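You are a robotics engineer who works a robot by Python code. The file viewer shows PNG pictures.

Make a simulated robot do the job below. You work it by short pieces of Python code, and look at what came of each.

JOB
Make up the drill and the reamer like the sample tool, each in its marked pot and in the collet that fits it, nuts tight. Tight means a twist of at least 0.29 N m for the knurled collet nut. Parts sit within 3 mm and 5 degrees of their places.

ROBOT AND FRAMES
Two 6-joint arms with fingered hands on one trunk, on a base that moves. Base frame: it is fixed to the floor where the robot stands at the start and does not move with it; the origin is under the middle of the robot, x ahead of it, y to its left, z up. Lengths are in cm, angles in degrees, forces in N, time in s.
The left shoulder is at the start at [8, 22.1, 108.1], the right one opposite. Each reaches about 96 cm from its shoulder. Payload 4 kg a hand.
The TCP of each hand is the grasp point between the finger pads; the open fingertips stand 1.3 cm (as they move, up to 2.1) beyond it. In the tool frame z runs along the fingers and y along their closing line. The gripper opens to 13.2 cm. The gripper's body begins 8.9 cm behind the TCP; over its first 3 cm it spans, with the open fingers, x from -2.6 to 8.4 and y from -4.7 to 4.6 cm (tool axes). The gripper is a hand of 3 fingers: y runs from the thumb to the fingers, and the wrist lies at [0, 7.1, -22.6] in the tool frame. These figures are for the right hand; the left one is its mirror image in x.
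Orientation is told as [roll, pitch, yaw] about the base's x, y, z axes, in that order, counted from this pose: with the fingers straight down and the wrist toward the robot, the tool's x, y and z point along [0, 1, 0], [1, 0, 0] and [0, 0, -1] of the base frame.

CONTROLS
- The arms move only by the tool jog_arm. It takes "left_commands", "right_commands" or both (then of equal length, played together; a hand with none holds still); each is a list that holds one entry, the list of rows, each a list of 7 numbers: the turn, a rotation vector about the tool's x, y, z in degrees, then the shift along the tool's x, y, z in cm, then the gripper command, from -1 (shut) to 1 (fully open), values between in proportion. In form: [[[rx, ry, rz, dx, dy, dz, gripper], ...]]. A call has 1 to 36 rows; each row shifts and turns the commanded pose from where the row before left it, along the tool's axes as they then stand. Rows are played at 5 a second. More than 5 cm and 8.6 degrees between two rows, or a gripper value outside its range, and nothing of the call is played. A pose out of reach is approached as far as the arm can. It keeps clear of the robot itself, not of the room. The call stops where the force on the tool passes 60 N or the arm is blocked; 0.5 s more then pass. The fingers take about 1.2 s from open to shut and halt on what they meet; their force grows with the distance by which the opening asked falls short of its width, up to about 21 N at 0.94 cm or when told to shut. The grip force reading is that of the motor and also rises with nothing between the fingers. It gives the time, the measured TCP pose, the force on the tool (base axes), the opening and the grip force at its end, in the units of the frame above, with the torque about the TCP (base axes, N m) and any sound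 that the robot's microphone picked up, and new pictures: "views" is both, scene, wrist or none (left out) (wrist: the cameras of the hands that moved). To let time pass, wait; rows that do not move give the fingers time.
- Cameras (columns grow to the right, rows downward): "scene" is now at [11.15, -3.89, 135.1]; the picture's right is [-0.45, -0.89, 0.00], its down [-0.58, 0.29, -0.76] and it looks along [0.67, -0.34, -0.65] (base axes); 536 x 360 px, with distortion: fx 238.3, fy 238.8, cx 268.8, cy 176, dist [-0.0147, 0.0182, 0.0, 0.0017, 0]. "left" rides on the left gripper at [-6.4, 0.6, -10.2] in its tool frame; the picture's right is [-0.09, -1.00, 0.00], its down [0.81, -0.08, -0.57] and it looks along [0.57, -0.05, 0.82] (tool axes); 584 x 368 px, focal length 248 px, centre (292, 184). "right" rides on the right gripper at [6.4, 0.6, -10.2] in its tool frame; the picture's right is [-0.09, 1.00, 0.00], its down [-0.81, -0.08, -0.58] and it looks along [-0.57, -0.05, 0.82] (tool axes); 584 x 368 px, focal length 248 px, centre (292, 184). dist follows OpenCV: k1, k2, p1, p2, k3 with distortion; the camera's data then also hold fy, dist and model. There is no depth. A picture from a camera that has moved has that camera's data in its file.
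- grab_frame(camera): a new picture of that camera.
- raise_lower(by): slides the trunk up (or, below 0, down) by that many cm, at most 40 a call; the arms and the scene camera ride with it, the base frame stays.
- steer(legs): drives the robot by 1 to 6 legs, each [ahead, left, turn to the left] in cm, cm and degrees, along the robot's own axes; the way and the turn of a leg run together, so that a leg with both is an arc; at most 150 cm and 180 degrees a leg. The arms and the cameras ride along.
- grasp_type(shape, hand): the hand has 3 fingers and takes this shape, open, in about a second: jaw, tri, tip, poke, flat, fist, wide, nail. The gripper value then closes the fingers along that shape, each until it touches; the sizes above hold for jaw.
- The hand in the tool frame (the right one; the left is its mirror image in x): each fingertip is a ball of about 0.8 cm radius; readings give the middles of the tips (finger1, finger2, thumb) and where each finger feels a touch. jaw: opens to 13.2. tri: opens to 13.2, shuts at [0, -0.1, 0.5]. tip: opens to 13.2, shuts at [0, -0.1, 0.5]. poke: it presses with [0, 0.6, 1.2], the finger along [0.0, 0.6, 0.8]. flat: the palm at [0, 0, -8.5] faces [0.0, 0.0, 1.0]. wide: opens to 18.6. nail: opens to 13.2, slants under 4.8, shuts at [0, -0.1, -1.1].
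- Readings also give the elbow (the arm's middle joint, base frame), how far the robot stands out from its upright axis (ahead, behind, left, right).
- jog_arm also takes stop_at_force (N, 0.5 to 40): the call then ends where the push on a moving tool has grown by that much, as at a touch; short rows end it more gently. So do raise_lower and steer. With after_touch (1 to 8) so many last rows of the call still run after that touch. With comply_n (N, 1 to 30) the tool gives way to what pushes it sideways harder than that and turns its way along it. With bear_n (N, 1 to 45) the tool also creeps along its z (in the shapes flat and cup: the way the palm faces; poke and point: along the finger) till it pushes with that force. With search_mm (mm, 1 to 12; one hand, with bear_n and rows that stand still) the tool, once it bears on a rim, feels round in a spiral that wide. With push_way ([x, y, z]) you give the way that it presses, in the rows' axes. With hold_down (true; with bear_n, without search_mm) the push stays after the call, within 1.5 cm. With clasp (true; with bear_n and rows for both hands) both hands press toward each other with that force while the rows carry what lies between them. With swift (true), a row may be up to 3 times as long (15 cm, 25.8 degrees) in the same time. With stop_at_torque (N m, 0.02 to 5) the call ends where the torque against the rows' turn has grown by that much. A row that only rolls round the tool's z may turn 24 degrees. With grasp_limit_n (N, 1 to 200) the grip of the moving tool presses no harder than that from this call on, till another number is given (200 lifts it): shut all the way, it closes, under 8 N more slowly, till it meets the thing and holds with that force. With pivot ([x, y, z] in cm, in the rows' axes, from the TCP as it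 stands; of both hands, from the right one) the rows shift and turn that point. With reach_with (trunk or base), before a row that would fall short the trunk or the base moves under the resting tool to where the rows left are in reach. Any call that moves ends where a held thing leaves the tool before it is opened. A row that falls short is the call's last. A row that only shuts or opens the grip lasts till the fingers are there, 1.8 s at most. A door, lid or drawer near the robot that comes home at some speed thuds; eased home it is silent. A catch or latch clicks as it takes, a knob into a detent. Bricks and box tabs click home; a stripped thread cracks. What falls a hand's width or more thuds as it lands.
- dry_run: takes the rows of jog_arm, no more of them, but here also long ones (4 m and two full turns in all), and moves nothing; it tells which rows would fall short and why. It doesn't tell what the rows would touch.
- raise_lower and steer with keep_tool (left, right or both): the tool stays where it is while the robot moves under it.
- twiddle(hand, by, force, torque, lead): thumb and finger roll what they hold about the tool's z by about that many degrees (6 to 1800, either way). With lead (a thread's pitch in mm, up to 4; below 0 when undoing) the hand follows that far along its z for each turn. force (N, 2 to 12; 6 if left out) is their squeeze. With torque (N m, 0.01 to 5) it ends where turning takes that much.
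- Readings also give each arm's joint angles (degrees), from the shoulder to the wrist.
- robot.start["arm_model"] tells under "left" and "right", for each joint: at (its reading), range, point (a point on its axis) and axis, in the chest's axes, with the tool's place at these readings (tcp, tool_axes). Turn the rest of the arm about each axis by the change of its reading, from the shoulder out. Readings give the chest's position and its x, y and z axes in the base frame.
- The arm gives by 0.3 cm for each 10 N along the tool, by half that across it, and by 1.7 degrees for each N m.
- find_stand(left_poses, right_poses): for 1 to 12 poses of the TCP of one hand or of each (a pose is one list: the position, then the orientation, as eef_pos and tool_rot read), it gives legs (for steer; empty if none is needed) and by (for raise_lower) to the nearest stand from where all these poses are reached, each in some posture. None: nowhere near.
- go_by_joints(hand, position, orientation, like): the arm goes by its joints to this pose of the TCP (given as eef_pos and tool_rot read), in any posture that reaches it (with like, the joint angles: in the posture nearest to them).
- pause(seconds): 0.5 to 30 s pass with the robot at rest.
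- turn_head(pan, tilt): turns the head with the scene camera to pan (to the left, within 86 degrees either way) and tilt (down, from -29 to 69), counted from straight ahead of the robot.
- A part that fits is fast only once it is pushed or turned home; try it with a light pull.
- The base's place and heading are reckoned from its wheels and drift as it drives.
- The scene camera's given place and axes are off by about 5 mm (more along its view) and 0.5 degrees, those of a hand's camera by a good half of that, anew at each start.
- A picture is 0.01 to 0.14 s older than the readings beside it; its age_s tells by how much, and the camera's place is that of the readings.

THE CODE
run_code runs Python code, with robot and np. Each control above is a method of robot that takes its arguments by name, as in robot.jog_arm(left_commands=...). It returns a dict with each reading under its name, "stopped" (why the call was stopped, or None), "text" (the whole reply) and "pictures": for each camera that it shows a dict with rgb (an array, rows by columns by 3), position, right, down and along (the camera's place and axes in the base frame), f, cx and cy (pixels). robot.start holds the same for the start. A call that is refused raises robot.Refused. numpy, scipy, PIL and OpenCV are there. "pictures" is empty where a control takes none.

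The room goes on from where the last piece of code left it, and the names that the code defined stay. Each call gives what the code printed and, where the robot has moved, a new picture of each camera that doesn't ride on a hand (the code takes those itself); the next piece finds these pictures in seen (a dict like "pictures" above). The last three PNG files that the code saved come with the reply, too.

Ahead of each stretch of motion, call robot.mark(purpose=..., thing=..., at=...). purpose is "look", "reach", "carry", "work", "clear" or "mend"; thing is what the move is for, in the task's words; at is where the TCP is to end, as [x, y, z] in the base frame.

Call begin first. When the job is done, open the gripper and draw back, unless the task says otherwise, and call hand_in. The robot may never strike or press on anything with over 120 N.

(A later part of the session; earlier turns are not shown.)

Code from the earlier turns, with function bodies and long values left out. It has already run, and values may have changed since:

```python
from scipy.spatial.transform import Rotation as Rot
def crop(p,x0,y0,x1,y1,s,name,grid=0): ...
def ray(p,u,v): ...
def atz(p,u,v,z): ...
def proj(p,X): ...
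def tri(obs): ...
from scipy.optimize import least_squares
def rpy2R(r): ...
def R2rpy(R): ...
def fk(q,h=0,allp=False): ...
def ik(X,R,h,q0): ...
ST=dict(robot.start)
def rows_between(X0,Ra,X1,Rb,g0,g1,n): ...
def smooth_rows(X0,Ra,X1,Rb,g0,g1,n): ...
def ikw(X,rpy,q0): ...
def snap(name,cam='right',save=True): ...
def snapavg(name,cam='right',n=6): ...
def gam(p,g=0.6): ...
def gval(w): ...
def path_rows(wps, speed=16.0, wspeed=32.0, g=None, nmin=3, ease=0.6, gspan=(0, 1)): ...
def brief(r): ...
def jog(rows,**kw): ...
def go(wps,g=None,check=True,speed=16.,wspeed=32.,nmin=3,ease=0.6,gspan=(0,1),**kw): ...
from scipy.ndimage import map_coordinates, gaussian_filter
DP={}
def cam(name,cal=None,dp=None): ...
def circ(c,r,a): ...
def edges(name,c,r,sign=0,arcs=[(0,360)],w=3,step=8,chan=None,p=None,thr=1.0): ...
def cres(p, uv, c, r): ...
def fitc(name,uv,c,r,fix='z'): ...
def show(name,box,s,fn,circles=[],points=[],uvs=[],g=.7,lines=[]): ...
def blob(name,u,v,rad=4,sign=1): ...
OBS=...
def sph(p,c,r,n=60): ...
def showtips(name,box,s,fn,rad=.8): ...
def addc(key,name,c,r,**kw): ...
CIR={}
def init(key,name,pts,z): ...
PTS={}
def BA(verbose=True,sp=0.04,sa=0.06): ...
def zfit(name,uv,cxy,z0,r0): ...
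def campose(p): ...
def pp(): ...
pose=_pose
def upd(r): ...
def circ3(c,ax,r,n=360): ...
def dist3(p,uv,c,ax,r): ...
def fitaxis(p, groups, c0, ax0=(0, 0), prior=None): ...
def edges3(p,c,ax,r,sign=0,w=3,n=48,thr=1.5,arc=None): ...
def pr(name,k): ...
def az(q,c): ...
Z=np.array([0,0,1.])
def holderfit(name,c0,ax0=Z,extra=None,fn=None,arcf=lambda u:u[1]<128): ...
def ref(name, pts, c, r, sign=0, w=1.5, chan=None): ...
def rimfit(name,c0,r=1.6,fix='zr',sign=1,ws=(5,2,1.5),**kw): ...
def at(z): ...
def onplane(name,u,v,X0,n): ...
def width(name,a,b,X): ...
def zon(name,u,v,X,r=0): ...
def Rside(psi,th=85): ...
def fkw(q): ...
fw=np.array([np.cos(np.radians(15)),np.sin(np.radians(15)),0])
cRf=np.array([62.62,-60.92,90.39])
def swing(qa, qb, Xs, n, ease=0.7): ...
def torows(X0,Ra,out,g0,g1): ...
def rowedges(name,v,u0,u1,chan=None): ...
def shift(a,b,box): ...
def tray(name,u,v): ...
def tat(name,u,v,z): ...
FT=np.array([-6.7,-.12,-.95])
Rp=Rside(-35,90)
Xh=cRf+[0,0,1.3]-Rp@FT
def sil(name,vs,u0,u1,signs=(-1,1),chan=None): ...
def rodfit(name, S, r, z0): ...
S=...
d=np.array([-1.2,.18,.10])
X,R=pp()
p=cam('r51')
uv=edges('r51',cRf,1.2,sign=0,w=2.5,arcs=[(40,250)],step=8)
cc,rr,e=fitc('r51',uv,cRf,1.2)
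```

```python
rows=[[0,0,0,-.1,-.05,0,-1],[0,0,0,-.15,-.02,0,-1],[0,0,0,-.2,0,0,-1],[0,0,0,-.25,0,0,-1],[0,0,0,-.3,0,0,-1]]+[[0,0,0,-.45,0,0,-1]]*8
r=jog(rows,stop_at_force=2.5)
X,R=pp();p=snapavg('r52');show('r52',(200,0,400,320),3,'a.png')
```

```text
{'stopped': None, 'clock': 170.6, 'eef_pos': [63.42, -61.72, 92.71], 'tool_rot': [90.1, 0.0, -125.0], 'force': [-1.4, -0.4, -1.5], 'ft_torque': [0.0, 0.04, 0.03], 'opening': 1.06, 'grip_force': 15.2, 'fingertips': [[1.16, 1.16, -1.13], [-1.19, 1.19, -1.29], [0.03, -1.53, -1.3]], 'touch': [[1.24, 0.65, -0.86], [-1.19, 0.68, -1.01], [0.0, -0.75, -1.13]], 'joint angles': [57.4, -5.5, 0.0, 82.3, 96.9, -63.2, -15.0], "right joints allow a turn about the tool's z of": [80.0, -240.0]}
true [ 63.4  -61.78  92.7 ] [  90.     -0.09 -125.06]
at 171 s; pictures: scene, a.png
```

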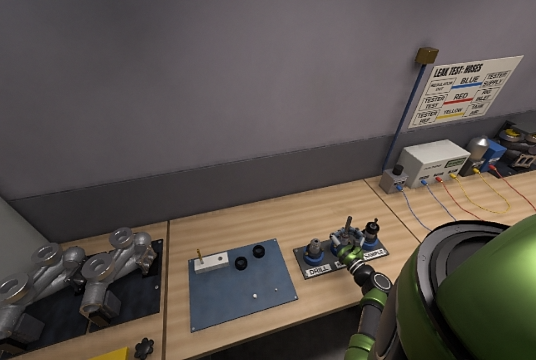

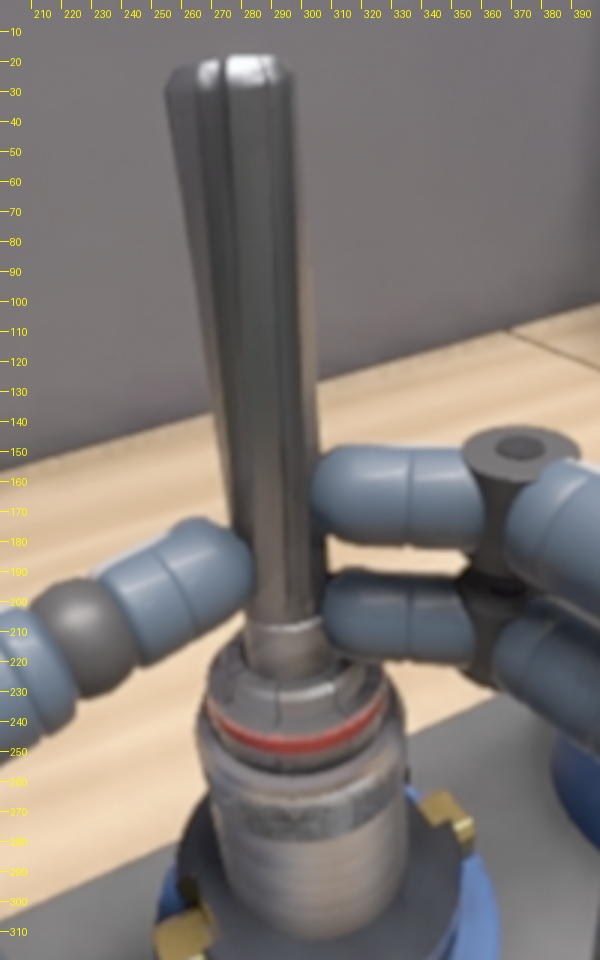

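```python
robot.mark(purpose='clear',thing='reamer in the red collet',at=(X-5*R[:,2]+[0,0,3]).tolist())
r=jog([[0,0,0,0,0,0,gval(3.6)]])
X,R=pp();p=snapavg('r53');show('r53',(220,10,380,320),4,'a.png',circles=[(cRf,1.22)])
p=cam('r53')
```

```text
{'stopped': None, 'clock': 171.8, 'eef_pos': [63.43, -61.72, 92.73], 'tool_rot': [90.1, 0.0, -125.0], 'force': [0.5, 0.0, 0.0], 'mean force': [-0.12, 0.04, -0.67], 'ft_torque': [0.02, 0.03, 0.01], 'opening': 3.63, 'grip_force': 0.1, 'fingertips': [[1.14, 2.68, -1.12], [-1.2, 2.64, -1.12], [0.04, -2.71, -1.23]], 'joint angles': [57.4, -5.5, 0.0, 82.3, 96.9, -63.2, -15.0], "right joints allow a turn about the tool's z of": [80.0, -240.0]}
true [ 63.41 -61.77  92.72] [  90.01   -0.05 -125.06]
at 172 s; pictures: scene, a.png
```

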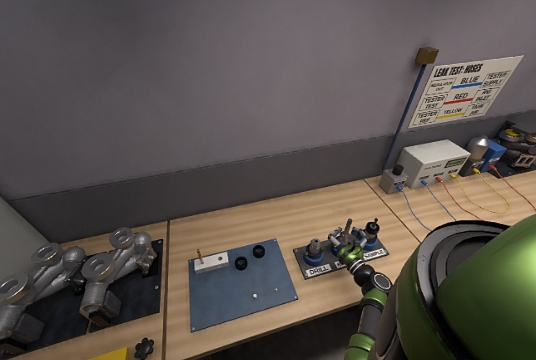

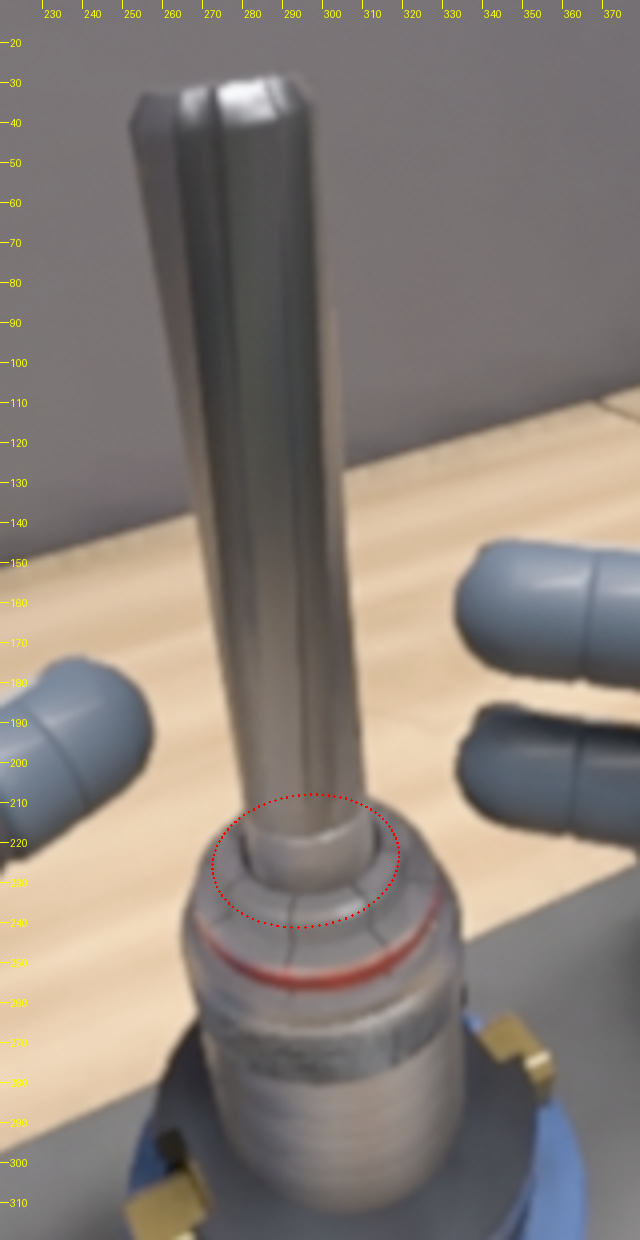

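```python
print('reamer junction',zon('r53',296,218,cRf,.78),'bore near edge',zon('r53',297,232.5,cRf,.85),'tip',zon('r53',275,30.5,cRf,.6))
cS=CIR['Scol'][:3]
print('sample junction',zfit('r13',[(56,62),(63,66),(69,74),(71,82)],cS,91,.6),'shank at face',zfit('r13',[(56,60),(62,58.5),(72,61.5),(81,70),(85.5,80),(83,87)],cS,90.3,.6))
c=np.array([62.62,-60.93,89.2]);
hh,_,e,uv=rimfit('r13',c,1.62,ws=(3,1.5));print(hh)
print('step',zfit('r13',[(275,119),(280,129.5),(291,134.5),(302,129.5),(307,119)],hh,86,1.2),'hole top',zfit('r13',[(280,118),(283,125),(291,128.7),(299,125),(302.5,118)],hh,86,.9),'floor',zfit('r13',[(280.5,116),(284,123),(291,126),(298,123),(301.5,116)],hh,85.5,.9))
print('sample nut top',zfit('r13',[(21,47),(29,29),(47,22),(70,30),(92,46),(108,66),(114,88),(106,108),(88,114)],cS,90.3,2.3),'chamfer low',zfit('r13',[(19,44),(28,23),(50,17.5),(78,25.5),(103,46),(118,70),(122,90),(115,108)],cS,90,2.5),'bottom',zfit('r13',[(88,17),(108,27),(127,45),(138,66),(140,85),(134,99)],cS,88,2.5))
```

```text
reamer junction 91.49422002111393 bore near edge 90.59912949208193 tip 99.04637100335647
sample junction [91.5   0.84] shank at face [90.44  0.74]
[ 62.62 -60.93  89.2 ]
step [86.21  1.23] hole top [85.91  0.87] floor [85.44  0.83]
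sample nut top [90.42  2.2 ] chamfer low [90.16  2.46] bottom [88.24  2.53]
at 172 s; pictures: none, as the robot has not moved
```

```python
for n,b,t in[('r31',(303.7,245),(288,104)),('r32',(304,247.7),(289.3,107))]:
    p=cam(n);B_=atz(p,*b,81.6);print(n,'base',B_,'tool',p['R'].T@(B_-p['X']))
    # axis assumed upright over the hole
    G_=np.r_[B_[:2],p['X'][2]];print('  at grip',p['R'].T@(G_-p['X']))
print(ST['right_fingertips'])
for X_,psi in [([81.9,-7.2,87],15),([79,-8,87],15),([81.9,-7.2,95],15)]:
    q,e=ikw(X_,Rside(psi,85),ST['right_joint angles']);print(q.round(),round(e,2),[w.round(1) for w in fkw(q)[2][3:]])
```

```text
r31 base [ 79.88 -14.13  81.6 ] tool [-6.78 -0.05  1.25]
  at grip [ 0.06 -0.07  0.54]
r32 base [ 79.92 -14.14  81.6 ] tool [-6.86 -0.04  1.08]
  at grip [ 0.04 -0.06  0.35]
[[1.14, 2.68, -1.12], [-1.2, 2.64, -1.12], [0.04, -2.71, -1.23]]
[-10.   8.   0.  59. 106. -47. -24.] 0.0 [array([ 32.3, -25.3, 105.4]), array([ 40.8, -23.7,  97.7]), array([ 62. , -19.8,  89. ]), array([ 66. , -14.1,  88.5])]
[-10.   3.   0.  66. 105. -47. -22.] 0.0 [array([ 29. , -26. , 104.7]), array([ 37.7, -24.4,  97.2]), array([ 59.1, -20.6,  89. ]), array([ 63.1, -14.9,  88.5])]
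[-10.   3.   0.  80.  91. -45.  -2.] 0.0 [array([ 29. , -25.9, 104.7]), array([ 39.3, -24. ,  99.6]), array([ 62. , -19.8,  97. ]), array([ 66. , -14.1,  96.5])]
at 172 s; pictures: none, as the robot has not moved
```

```python
X,R=pose();TH=86;Rs=Rside(15,TH);db=np.array([81.08,-7.45,87.0]);Xg=db-Rs@[0,-.12,-1.12];Xp=Xg-3*fw+[0,0,.6]
robot.mark(purpose='reach',thing='drill',at=Xg.tolist())
go([(X-3.6*R[:,2]+[0,0,1.5],R),([62.5,-49,97],Rside(-25,89)),([73,-18,92.5],Rside(9,TH)),(Xp,Rs)],speed=17,ease=.8,g=gval(3))
X,R=pp();p=snapavg('r54');show('r54',(200,60,400,320),4,'a.png',points=[PTS[k] for k in('dbase','dtop','blk2','rbase')])
```

```text
{'stopped': None, 'clock': 176.1, 'eef_pos': [79.01, -7.79, 87.71], 'tool_rot': [86.3, 0.1, -74.8], 'force': [0.2, 0.4, -0.5], 'ft_torque': [-0.03, 0.0, -0.02], 'opening': 3.06, 'grip_force': 0.1, 'fingertips': [[1.16, 2.32, -1.08], [-1.15, 2.38, -1.08], [-0.01, -2.52, -1.15]], 'joint angles': [-10.2, 3.0, 0.0, 66.5, 106.2, -47.4, -23.4], "right joints allow a turn about the tool's z of": [60.0, -250.0]}
true [79.   -7.85 87.69] [ 86.32   0.11 -74.84]
at 176 s; pictures: scene, a.png
```

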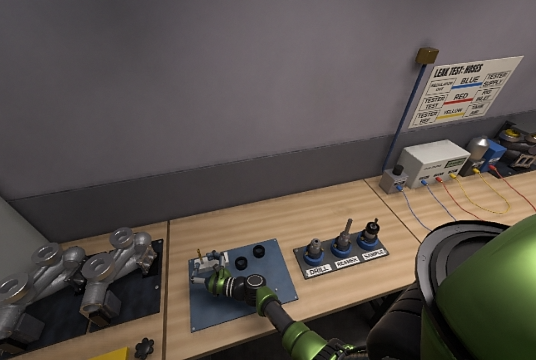

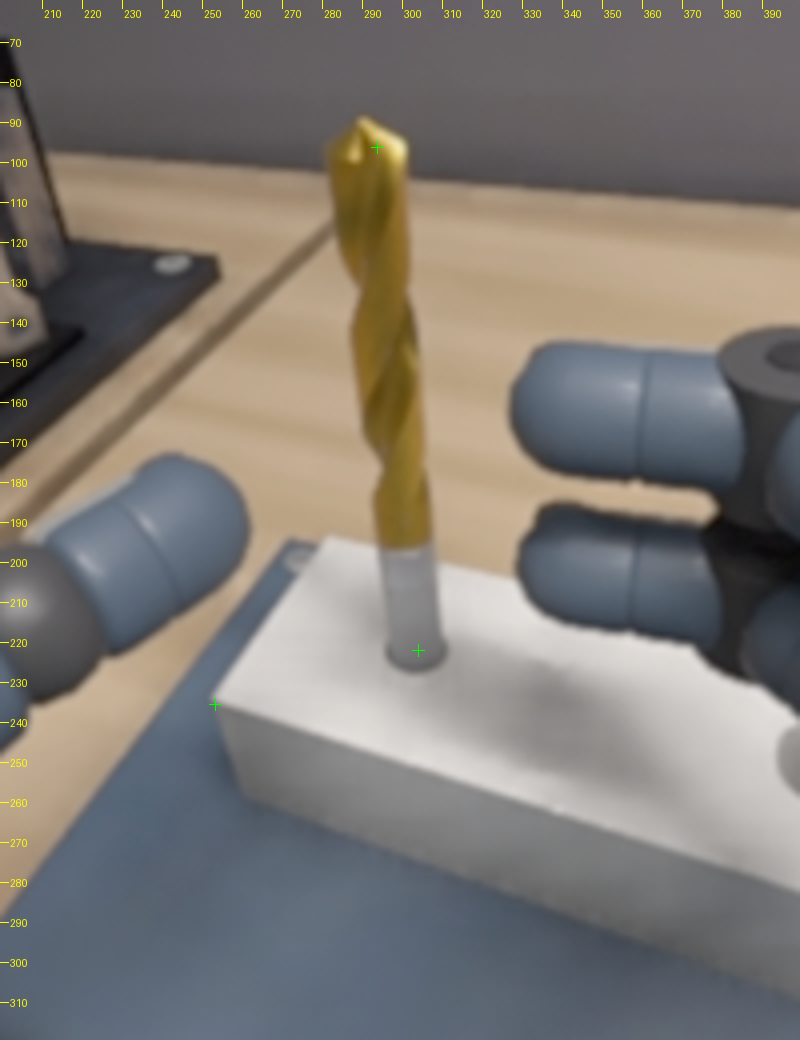

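```python
OBS['dbase']['r54']=(303.6,221.8);OBS['blk2']['r54']=(252.5,233.7)
OBS['dtop']={'r14':(346.5,300),'r2':(357.5,311.5),'r54':(291,97.5)}
OBS['dbase']['r34']=(328,290.5);OBS['blk2']['r34']=(361,290.5);OBS['blk']['r34']=(272,236);OBS['blk3']['r34']=(242.5,259.5)
BA(verbose=False,sp=0.09,sa=0.1)
for k in('dbase','dtop'): print(k,PTS[k])
print(DP['r54'])
show('r14',(320,215,370,315),10,'a.png',points=[PTS['dbase'],PTS['dtop']],lines=[(PTS['dbase'],PTS['dbase']+[0,0,9.3])])
show('r6',(515,190,584,270),10,'b.png',points=[PTS['dbase'],PTS['dtop']],lines=[(PTS['dbase'],PTS['dbase']+[0,0,9.3])])
show('r21',(170,200,240,300),10,'c.png',points=[PTS['dbase'],PTS['dtop']],lines=[(PTS['dbase'],PTS['dbase']+[0,0,9.3])])
```

```text
big keyDL r1 [-0.13  1.05]
  big keyRR r1 [1.22 0.59]
  big dbase r5 [-0.22 -1.06]
  big blk2 r6 [0.41 1.05]
cal [-0.2  -0.09 -0.59 -0.08  0.03  0.51] +- [0.05 0.06 0.2  0.11 0.09 0.11] scene [ 0.08  0.11  0.51 -0.13  0.03 -0.16] cost 66.6
h2in [ 63.29 -28.84  88.66   1.61]
potDin [ 64.84 -48.64  82.52   2.43]
potRin [ 62.57 -60.97  82.52   2.45]
h2b [ 69.82 -34.52  88.65   1.61]
Scol [ 60.27 -73.18  90.48   1.23]
hR [ 62.56 -60.92  89.29   1.62]
dbase [81.09 -7.38 81.75]
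dtop [81.01 -7.47 90.84]
[-0.01 -0.03 -0.03  0.    0.01  0.  ]
at 176 s; pictures: a.png, b.png, c.png
```

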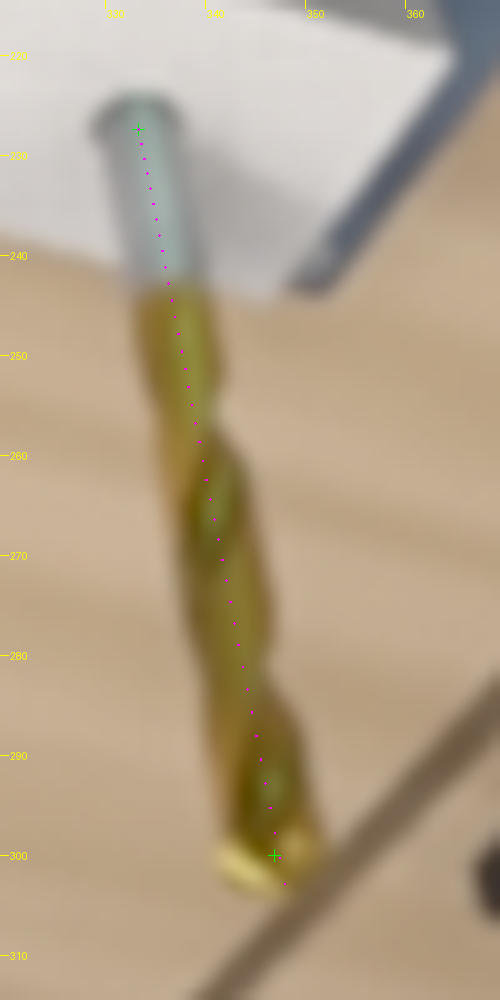

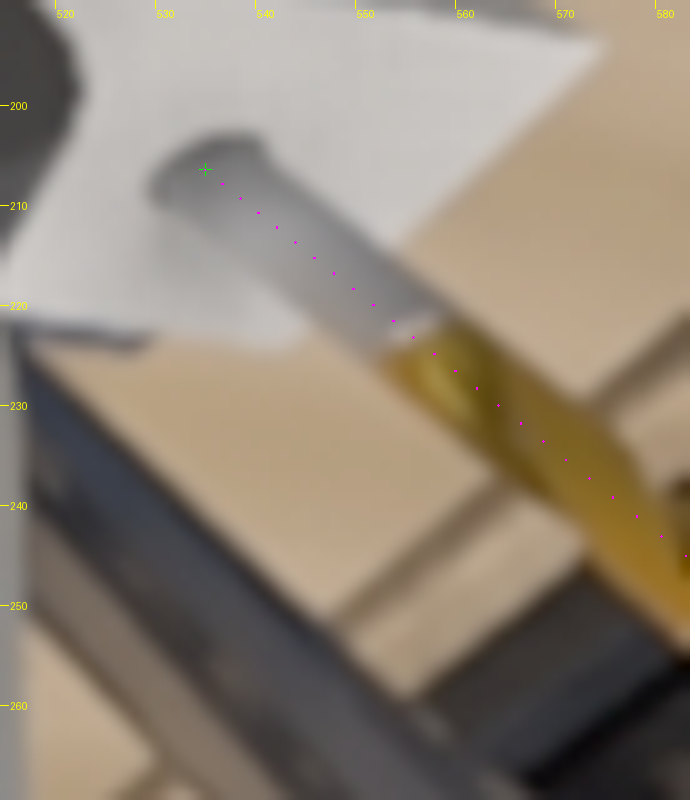

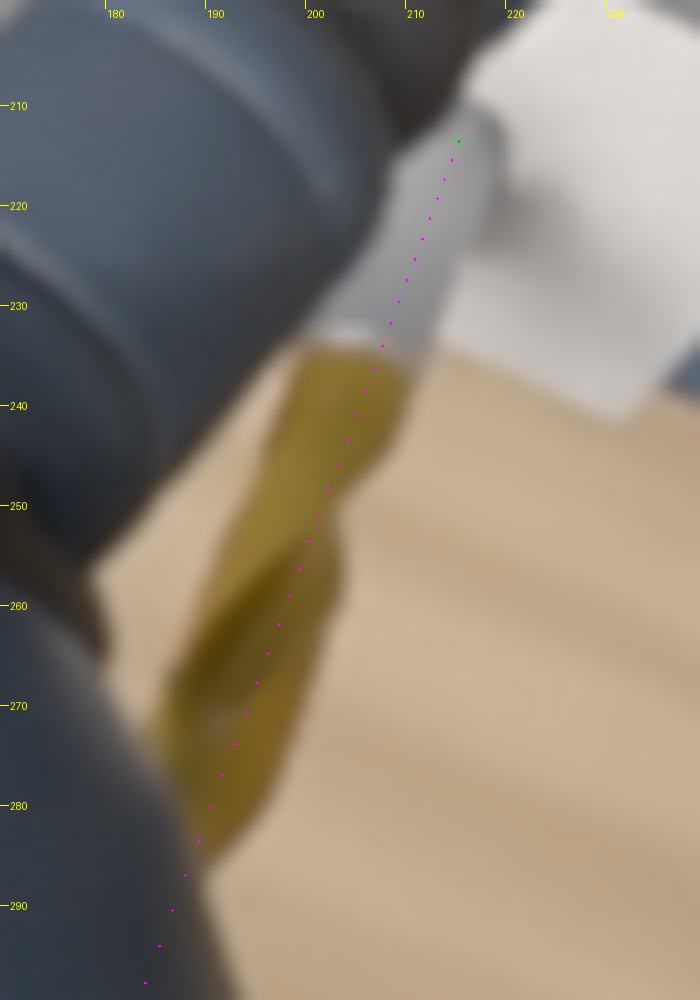

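```python
Rs=Rside(15,88);db=np.array([81.06,-7.42,87.1]);Xg=db-Rs@[0,-.08,-1.1]
go([(Xg,Rs)],speed=4,g=gval(2.4))
X,R=pp();p=snapavg('r55');show('r55',(220,60,380,300),5,'a.png',points=[PTS[k] for k in('dbase','dtop','blk2')])
print('axis in tool',R.T@(db-X))
```

```text
{'stopped': None, 'clock': 177.5, 'eef_pos': [82.12, -7.28, 87.05], 'tool_rot': [87.7, -0.2, -74.8], 'force': [0.5, -0.2, -0.1], 'ft_torque': [0.0, -0.01, -0.02], 'opening': 2.35, 'grip_force': 0.0, 'fingertips': [[1.19, 2.0, -1.1], [-1.23, 1.95, -1.08], [0.05, -2.18, -1.18]], 'joint angles': [-10.2, 9.5, 0.0, 56.2, 110.4, -48.9, -30.1], "right joints allow a turn about the tool's z of": [60.0, -240.0]}
true [82.23 -7.26 86.87] [ 87.61  -0.19 -74.75]
axis in tool [ 0.18 -0.16 -1.18]
at 177 s; pictures: scene, a.png
```

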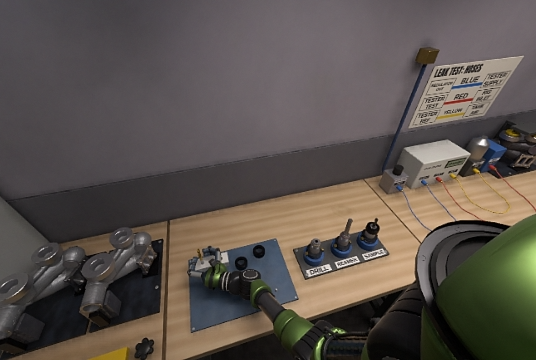

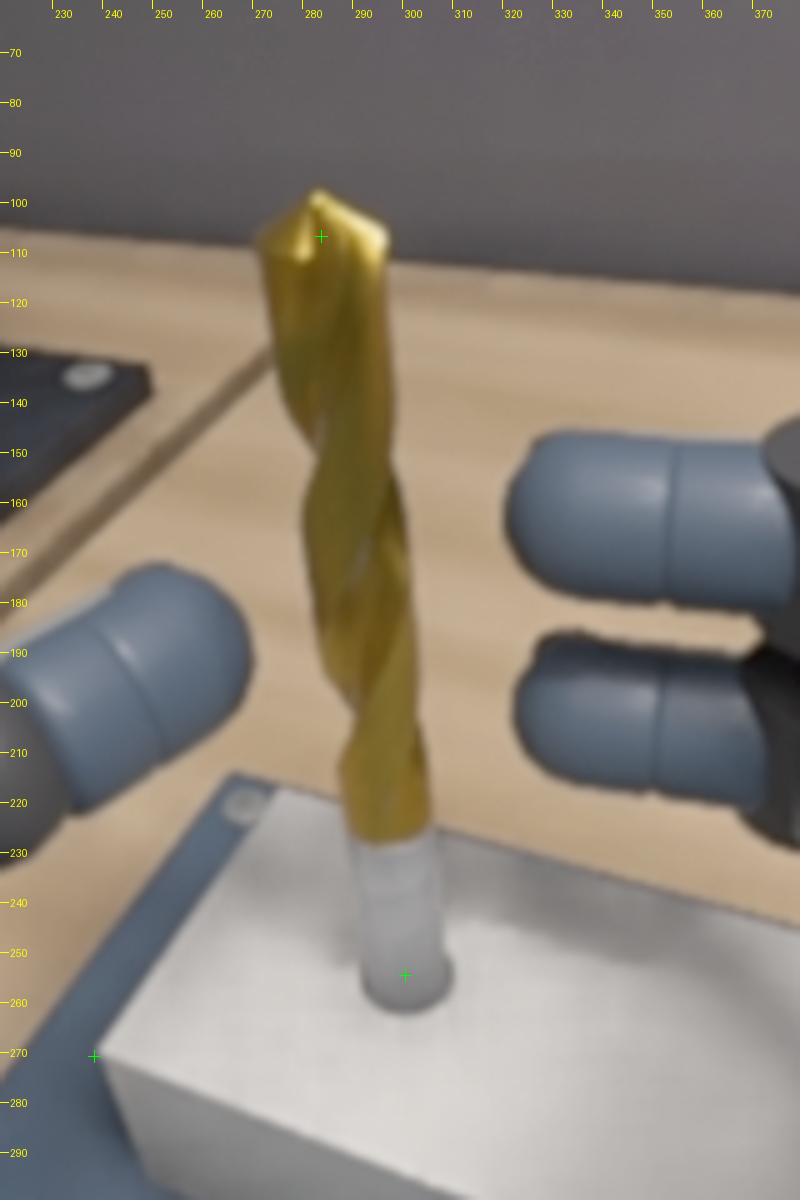

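```python
r=jog([[0,0,0,0,-.04,0,-1]]+[[0,0,0,0,0,0,-1]]*5,grasp_limit_n=12)
X,R=pp();p=snapavg('r56');show('r56',(220,60,380,300),5,'a.png',points=[PTS[k] for k in('dbase','dtop','blk2')])
```

```text
{'stopped': None, 'clock': 179.6, 'eef_pos': [82.14, -6.96, 87.13], 'tool_rot': [87.7, -0.2, -74.8], 'force': [0.1, 0.8, 0.0], 'mean force': [0.01, 0.24, 0.04], 'ft_torque': [-0.02, 0.02, 0.04], 'opening': 0.6, 'grip_force': 11.6, 'fingertips': [[1.19, 1.17, -1.06], [-1.18, 0.96, -1.06], [-0.02, -0.98, -1.29]], 'touch': [[1.2, 0.57, -1.22], [-1.09, 0.63, -1.09], [0.03, -0.36, -1.19]], 'joint angles': [-10.3, 9.5, 0.0, 56.2, 110.4, -48.8, -30.1], "right joints allow a turn about the tool's z of": [60.0, -240.0]}
true [82.19 -7.09 86.93] [ 87.63  -0.28 -74.82]
at 180 s; pictures: scene, a.png
```

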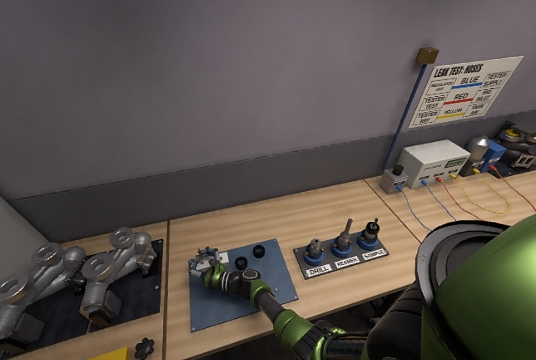

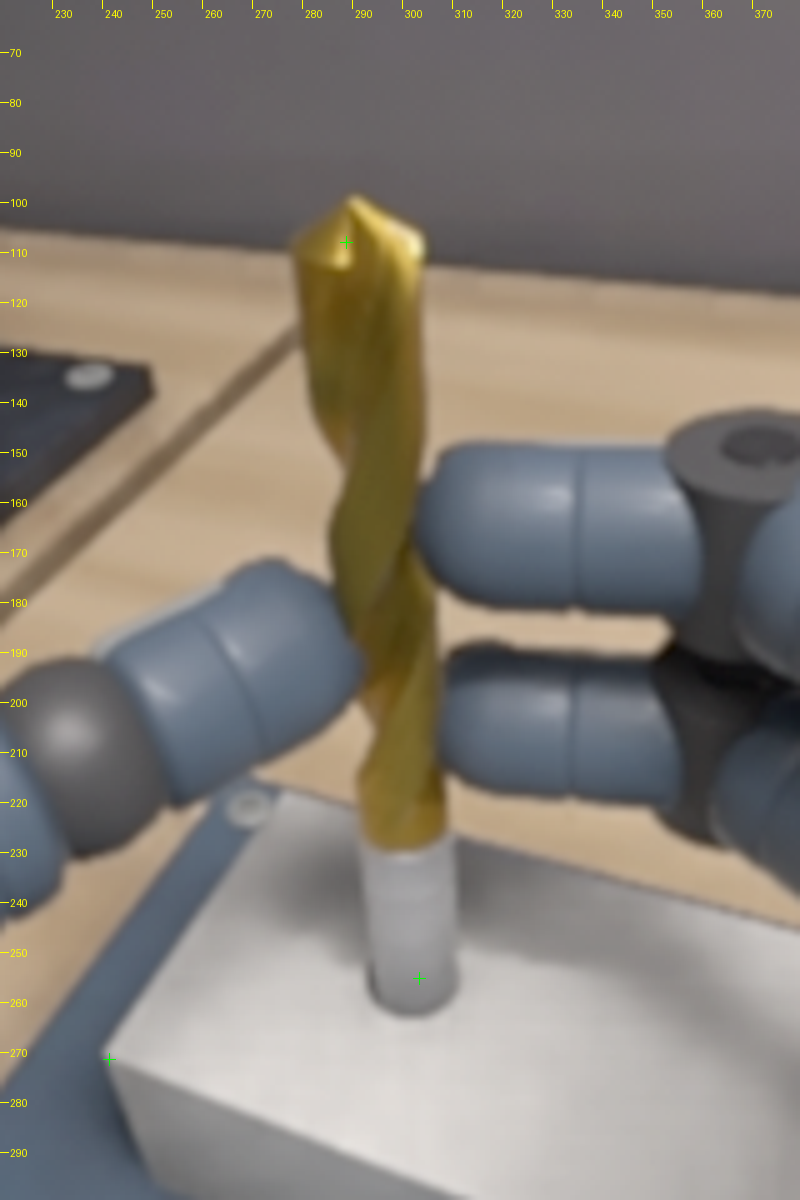

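```python
X,R=pose()
robot.mark(purpose='carry',thing='drill into the yellow collet',at=[65.8,-49,93.9])
r=go([(X+[0,0,3.7],R)],speed=3.5,ease=.7)
X,R=pp();p=snapavg('r57');show('r57',(220,60,380,330),4,'a.png')
print('tip',shift('r56','r57',(270,95,310,130)),'junction',shift('r56','r57',(292,220,309,238)))
```

```text
{'stopped': None, 'clock': 181.6, 'eef_pos': [82.13, -6.97, 90.72], 'tool_rot': [87.9, 0.0, -74.8], 'force': [0.5, 0.0, -0.7], 'ft_torque': [-0.01, -0.03, -0.02], 'opening': 0.63, 'grip_force': 12.5, 'fingertips': [[1.19, 1.17, -1.06], [-1.18, 0.96, -1.06], [-0.04, -0.98, -1.19]], 'touch': [[1.19, 0.6, -1.2], [-1.08, 0.53, -1.19], [0.04, -0.43, -1.23]], 'joint angles': [-10.4, 6.3, 0.0, 67.1, 104.2, -46.5, -20.3], "right joints allow a turn about the tool's z of": [60.0, -250.0]}
true [82.34 -7.   90.8 ] [ 87.84   0.   -74.82]
tip (array([-0.54, -0.72], dtype=float32), 0.65) junction (array([ 2.74, -1.06], dtype=float32), 0.932)
at 182 s; pictures: scene, a.png
```

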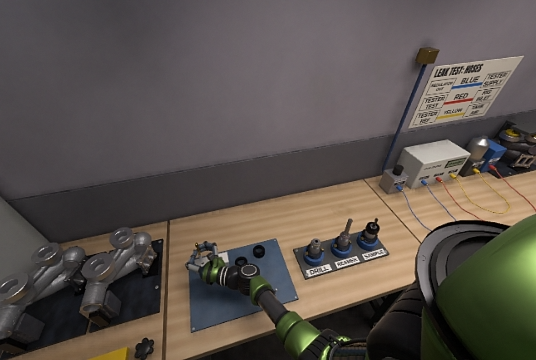

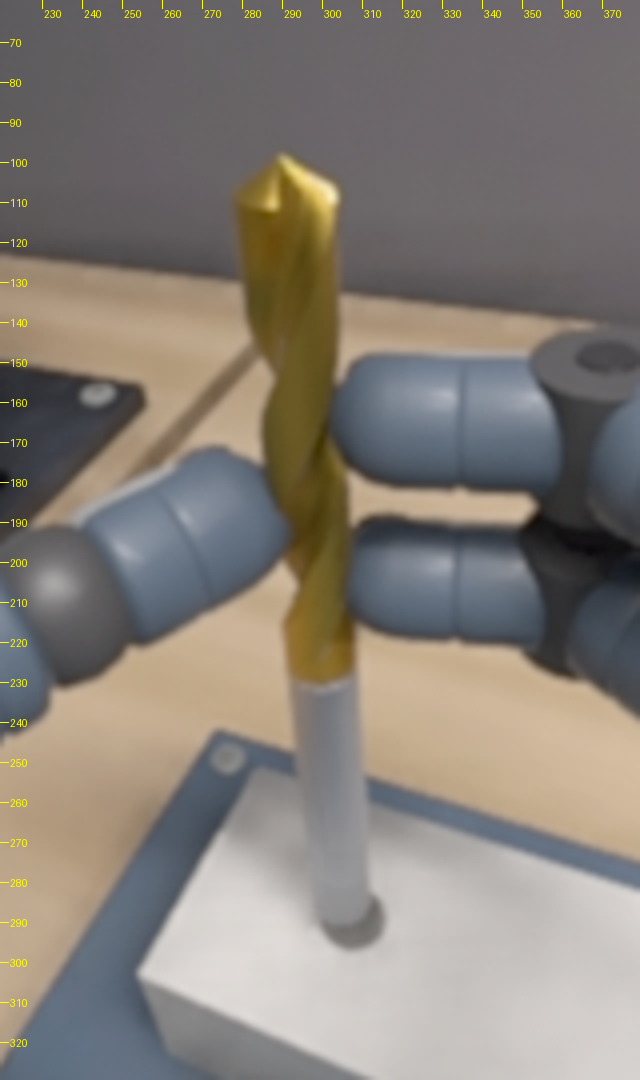

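```python
def tatx(name,u,v,x):
    o,d=tray(name,u,v);return o+d*(x-o[0])/d[0]
S=sil('r57',[236,244,252,260,268,276],lambda v:np.interp(v,[236,276],[288,293]),lambda v:np.interp(v,[236,276],[313,316]));print(S)
print('edge',tatx('r57',304.6,291,-8.2),'apex',tat('r57',290,98,-1.1),'hole',tatx('r57',307.7,289,-9.05))
for v,ul,ur in S: print(tat('r57',(ul+ur)/2,v,-1.3))
```

```text
[[236.  292.3 309.4]
 [244.  293.  309.9]
 [252.  290.9 309.5]
 [260.  295.3 308.5]
 [268.  296.  309.8]
 [276.  293.9 311.6]]
edge [-8.2  -0.2  -1.41] apex [ 4.13  0.14 -1.1 ] hole [-9.05 -0.01 -0.76]
[-3.16 -0.03 -1.3 ]
[-3.8  -0.05 -1.3 ]
[-4.46 -0.18 -1.3 ]
[-5.18 -0.13 -1.3 ]
[-5.94 -0.13 -1.3 ]
[-6.74 -0.2  -1.3 ]
at 182 s; pictures: none, as the robot has not moved
```

```python
FT=np.array([-8.2,-.19,-.95]);AT=np.array([1,.028,-.027]);AT/=np.linalg.norm(AT)
def plumb(R,AT): return Rot.from_rotvec(np.cross(R@AT,Z)).as_matrix()@R
cDf=np.array([64.82,-48.62,90.48]);cRf=np.array([62.56,-60.92,90.48])
X,R=pose();Rp=plumb(Rside(-25,90),AT);Xh=cDf+[0,0,1.3]-Rp@FT;print(Xh)
r=go([(X+[-2,-3,3],Rside(12,88)),([69,-34,99.5],plumb(Rside(-12,90),AT)),(Xh,Rp)],speed=12,ease=.9)
X,R=pp();p=snapavg('r58');show('r58',(265,225,345,345),9,'a.png',circles=[(cDf,.6)]);show('r58',(0,0,584,368),2,'b.png')
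```

```text
[ 65.9  -49.08  99.95]
{'stopped': None, 'clock': 186.1, 'eef_pos': [65.53, -49.16, 99.72], 'tool_rot': [88.5, -1.6, -115.2], 'force': [-0.1, 0.2, -0.1], 'ft_torque': [0.03, 0.0, 0.01], 'opening': 0.62, 'grip_force': 11.7, 'fingertips': [[1.2, 1.13, -1.2], [-1.18, 0.96, -1.06], [0.02, -1.06, -1.12]], 'touch': [[1.19, 0.58, -1.18], [-1.04, 0.52, -1.21], [0.01, -0.39, -1.15]], 'joint angles': [45.1, -17.0, 0.0, 106.1, 88.1, -59.8, -0.1], "right joints allow a turn about the tool's z of": [80.0, -250.0]}
true [ 65.66 -49.28  99.75] [  88.36   -1.65 -115.3 ]
at 186 s; pictures: scene, a.png, b.png
```

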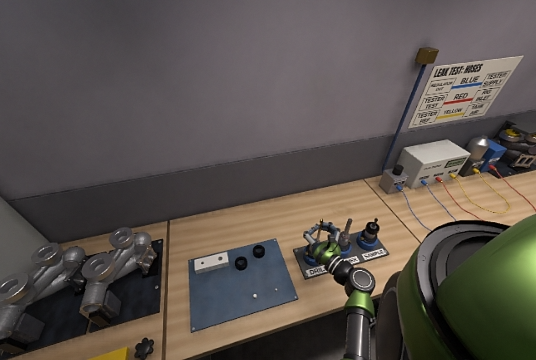

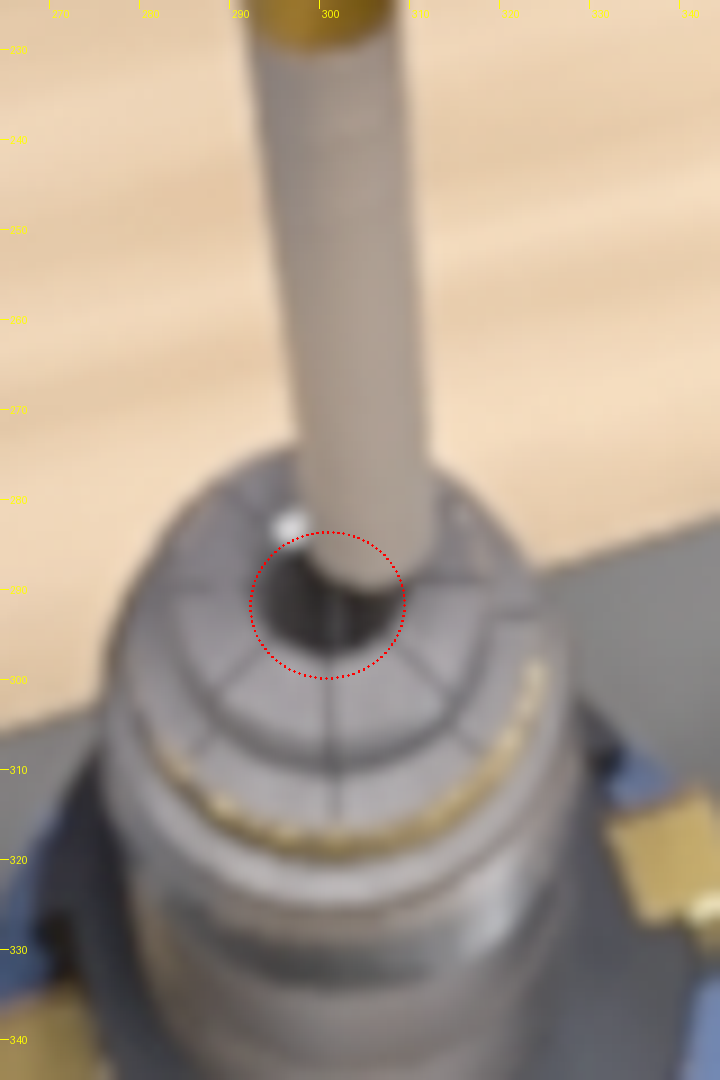

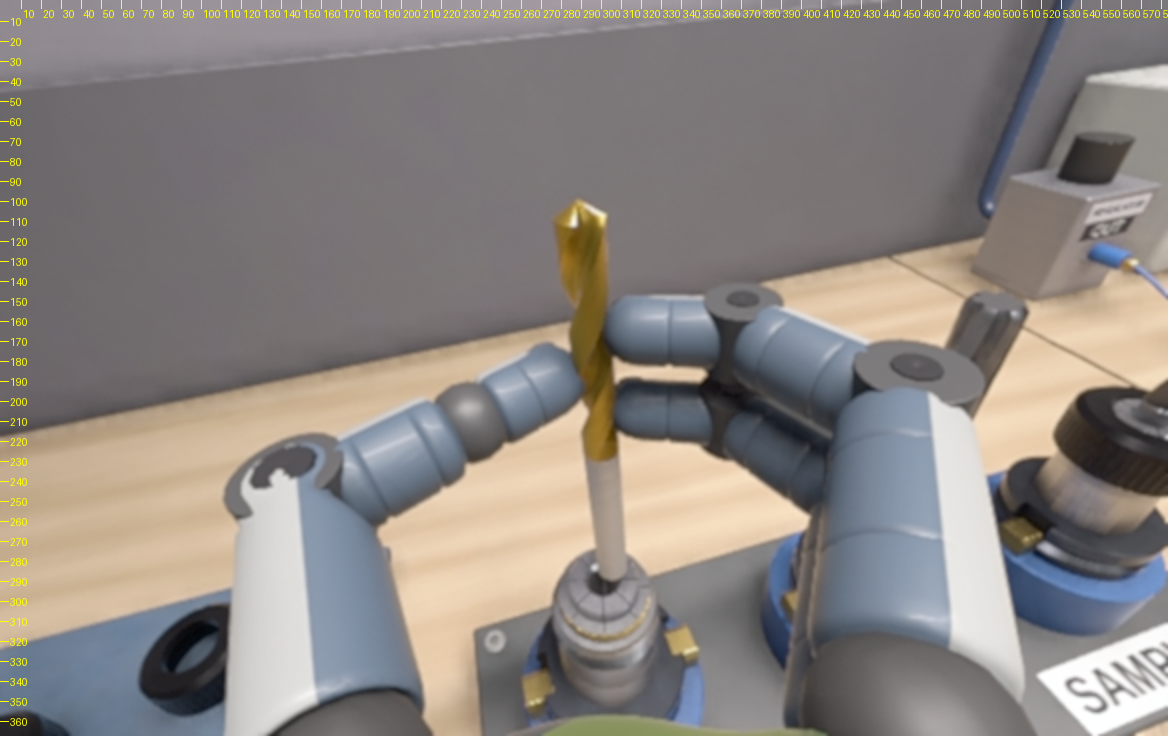

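```python
p=cam('r58');X,R=p['X'],p['R']
e_=tatx('r58',305.6,290.3,-8.2);FT=np.array([-8.2,e_[1],e_[2]+.46]);print('foot',FT)
bc=atz(p,301,289.6,90.48);f=X+R@FT;print(bc,f,bc-f)
d=R.T@np.r_[(bc-f)[:2],-(f[2]-90.48-.3)];print(d)
r=jog([[0,0,0,*(d*w),-1] for w in(.3,.4,.3)])
X,R=pp();p=snapavg('r59');show('r59',(270,245,340,325),12,'a.png')
```

```text
foot [-8.2  -0.13 -0.91]
[ 64.94 -48.69  90.48] [ 64.58 -48.89  91.58] [ 0.37  0.19 -1.1 ]
[-0.78 -0.35  0.27]
{'stopped': None, 'clock': 187.4, 'eef_pos': [66.01, -49.11, 99.01], 'tool_rot': [88.5, -1.6, -115.3], 'force': [-1.0, -0.3, -1.2], 'ft_torque': [0.0, -0.04, -0.02], 'opening': 0.62, 'grip_force': 12.2, 'fingertips': [[1.2, 1.13, -1.2], [-1.18, 0.96, -1.06], [0.02, -1.06, -1.12]], 'touch': [[1.23, 0.59, -1.12], [-1.11, 0.49, -1.14], [-0.04, -0.38, -1.17]], 'joint angles': [44.3, -16.6, 0.0, 104.6, 88.8, -58.9, -1.4], "right joints allow a turn about the tool's z of": [80.0, -250.0]}
true [ 65.97 -49.12  99.02] [  88.3    -1.67 -115.29]
at 187 s; pictures: scene, a.png
```

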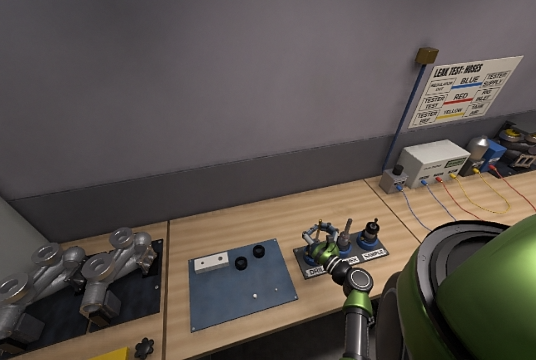

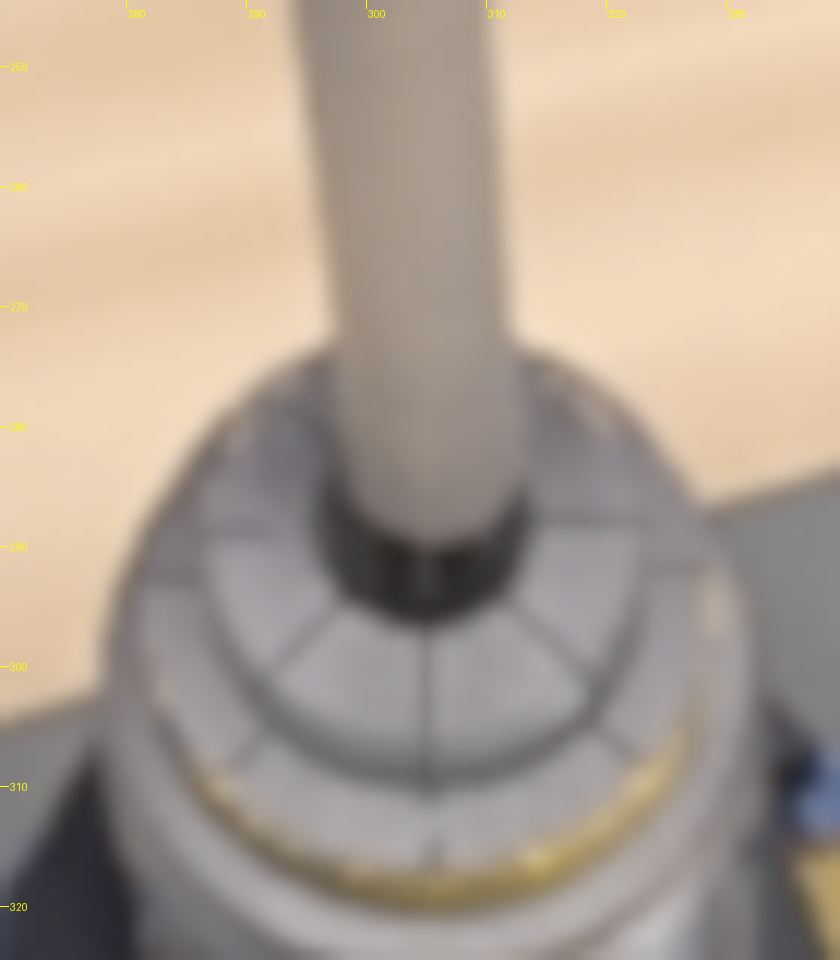

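```python
dn=R.T@(-Z)
rows=[[0,0,0,*(dn*.1+[0,-.05,-.06]),-1]]+[[0,0,0,*(dn*s),-1] for s in(.15,.15,.2,.25,.3,.4,.45,.45,.45,.45,.45,.45,.45,.3,.25,.2,.2)]
r=jog(rows,stop_at_force=2)
X,R=pp();p=snapavg('r60');show('r60',(220,60,380,330),4,'a.png');print('foot z',(X+R@FT)[2])
```

```text
{'stopped': "stopped in row 18 (right hand): the force on the tool changed by as much as was asked; the commanded pose now lies on the row's line, as far along as the tool got", 'clock': 191.6, 'eef_pos': [65.85, -49.03, 93.78], 'tool_rot': [88.5, -1.6, -115.3], 'force': [0.1, -0.3, 0.2], 'ft_torque': [-0.01, -0.01, 0.0], 'opening': 0.62, 'grip_force': 12.2, 'fingertips': [[1.2, 1.13, -1.2], [-1.18, 0.96, -1.06], [0.02, -1.06, -1.12]], 'touch': [[1.18, 0.56, -1.16], [-1.04, 0.49, -1.13], [0.0, -0.37, -1.18]], 'joint angles': [44.2, -15.1, 0.0, 94.5, 93.9, -59.0, -11.4], "right joints allow a turn about the tool's z of": [70.0, -240.0], 'stopped in row 18 (right hand)': "the force on the tool changed by as much as was asked; the commanded pose now lies on the row's line, as far along as the tool got"}
true [ 65.93 -49.06  93.83] [  88.41   -1.68 -115.28]
foot z 85.65356005985713
at 192 s; pictures: scene, a.png
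```

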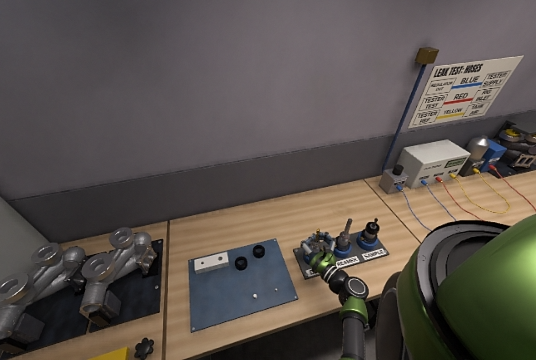

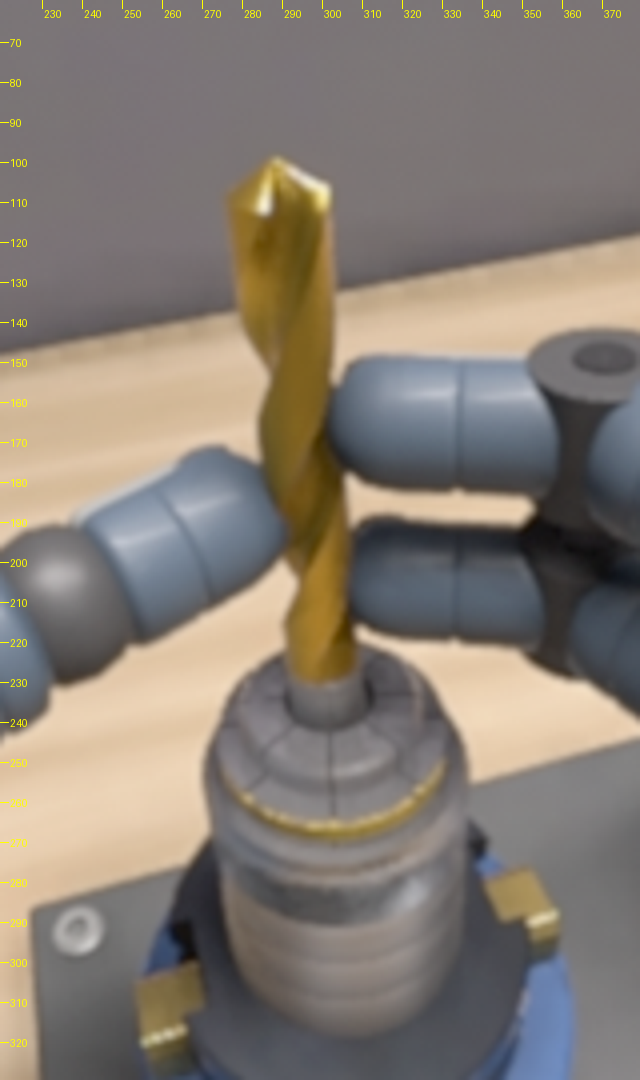

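```python
X,R=pose()
robot.mark(purpose='clear',thing='drill in the yellow collet',at=(X-4*R[:,2]+[0,0,2]).tolist())
r=jog([[0,0,0,0,0,0,gval(3.2)]])
p=snapavg('r61');show('r61',(220,60,380,330),4,'a.png',circles=[(cDf,1.22)])
print('junction',zon('r61',300,231,cDf,.5))
def ikh(X,R,q0,dh): return ikw(np.array(X)-[0,0,dh],R,q0)
def stroke_range(X,dh,y0=125,tilt=0):
    q=np.array([25,10,0,90,-15,-70,-160.]);ok=[]
    for y in range(y0+30,y0-340,-10):
        R=rpy2R([0,0,y])@Rot.from_euler('y',tilt,degrees=True).as_matrix()
        q2,e=ikh(X,R,q,dh)
        if e<.03: ok.append((y,int(q2[5]),int(q2[3]),int(q2[6])));q=q2
        elif ok: break
    return (ok[0][0],ok[-1][0],'minJ6',min(o[1] for o in ok),'minJ4',min(o[2] for o in ok),'J7',ok[0][3],ok[-1][3]) if ok else None
for dh in (0,8,10,12,14):
    print(dh,'D',stroke_range([64.8,-48.6,90.3],dh),'R',stroke_range([62.6,-60.9,90.9],dh),'n2',stroke_range([76.8,-29.5,80.6],dh,140),'n1',stroke_range([75,-21,80.6],dh,150))
```

```text
{'stopped': None, 'clock': 192.8, 'eef_pos': [65.84, -49.0, 93.8], 'tool_rot': [88.5, -1.6, -115.3], 'force': [-0.4, -0.2, -0.6], 'mean force': [0.03, -0.15, -0.19], 'ft_torque': [0.0, 0.0, -0.02], 'opening': 3.16, 'grip_force': 0.1, 'fingertips': [[1.19, 2.36, -1.15], [-1.19, 2.35, -1.06], [-0.01, -2.49, -1.17]], 'joint angles': [44.2, -15.1, 0.0, 94.5, 93.9, -59.0, -11.4], "right joints allow a turn about the tool's z of": [70.0, -240.0]}
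junction 91.4268469280305
0 D (145, 55, 'minJ6', -112, 'minJ4', 88, 'J7', -170, -88) R (125, 35, 'minJ6', -113, 'minJ4', 75, 'J7', -163, -81) n2 (170, 10, 'minJ6', -107, 'minJ4', 16, 'J7', -169, -10) n1 (180, -160, 'minJ6', -114, 'minJ4', 32, 'J7', -170, 160)
8 D (145, 35, 'minJ6', -112, 'minJ4', 71, 'J7', -169, -62) R (125, 5, 'minJ6', -114, 'minJ4', 51, 'J7', -160, -45) n2 (170, 90, 'minJ6', -73, 'minJ4', 28, 'J7', -166, -69) n1 (180, 80, 'minJ6', -79, 'minJ4', 17, 'J7', -167, -52)
10 D (145, 25, 'minJ6', -113, 'minJ4', 64, 'J7', -168, -51) R (125, -15, 'minJ6', -114, 'minJ4', 39, 'J7', -159, -24) n2 (170, 100, 'minJ6', -63, 'minJ4', 22, 'J7', -164, -72) n1 (180, 100, 'minJ6', -70, 'minJ4', 26, 'J7', -166, -67)
12 D (145, 15, 'minJ6', -113, 'minJ4', 57, 'J7', -168, -40) R (125, -205, 'minJ6', -108, 'minJ4', 25, 'J7', -158, 156) n2 (170, 120, 'minJ6', -50, 'minJ4', 26, 'J7', -162, -86) n1 (180, 110, 'minJ6', -59, 'minJ4', 16, 'J7', -165, -68)
14 D (145, -15, 'minJ6', -114, 'minJ4', 45, 'J7', -167, -11) R (125, -5, 'minJ6', -100, 'minJ4', 21, 'J7', -157, -28) n2 (170, 140, 'minJ6', -34, 'minJ4', 25, 'J7', -159, -101) n1 (180, 130, 'minJ6', -47, 'minJ4', 21, 'J7', -162, -82)
at 193 s; pictures: scene, a.png
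```

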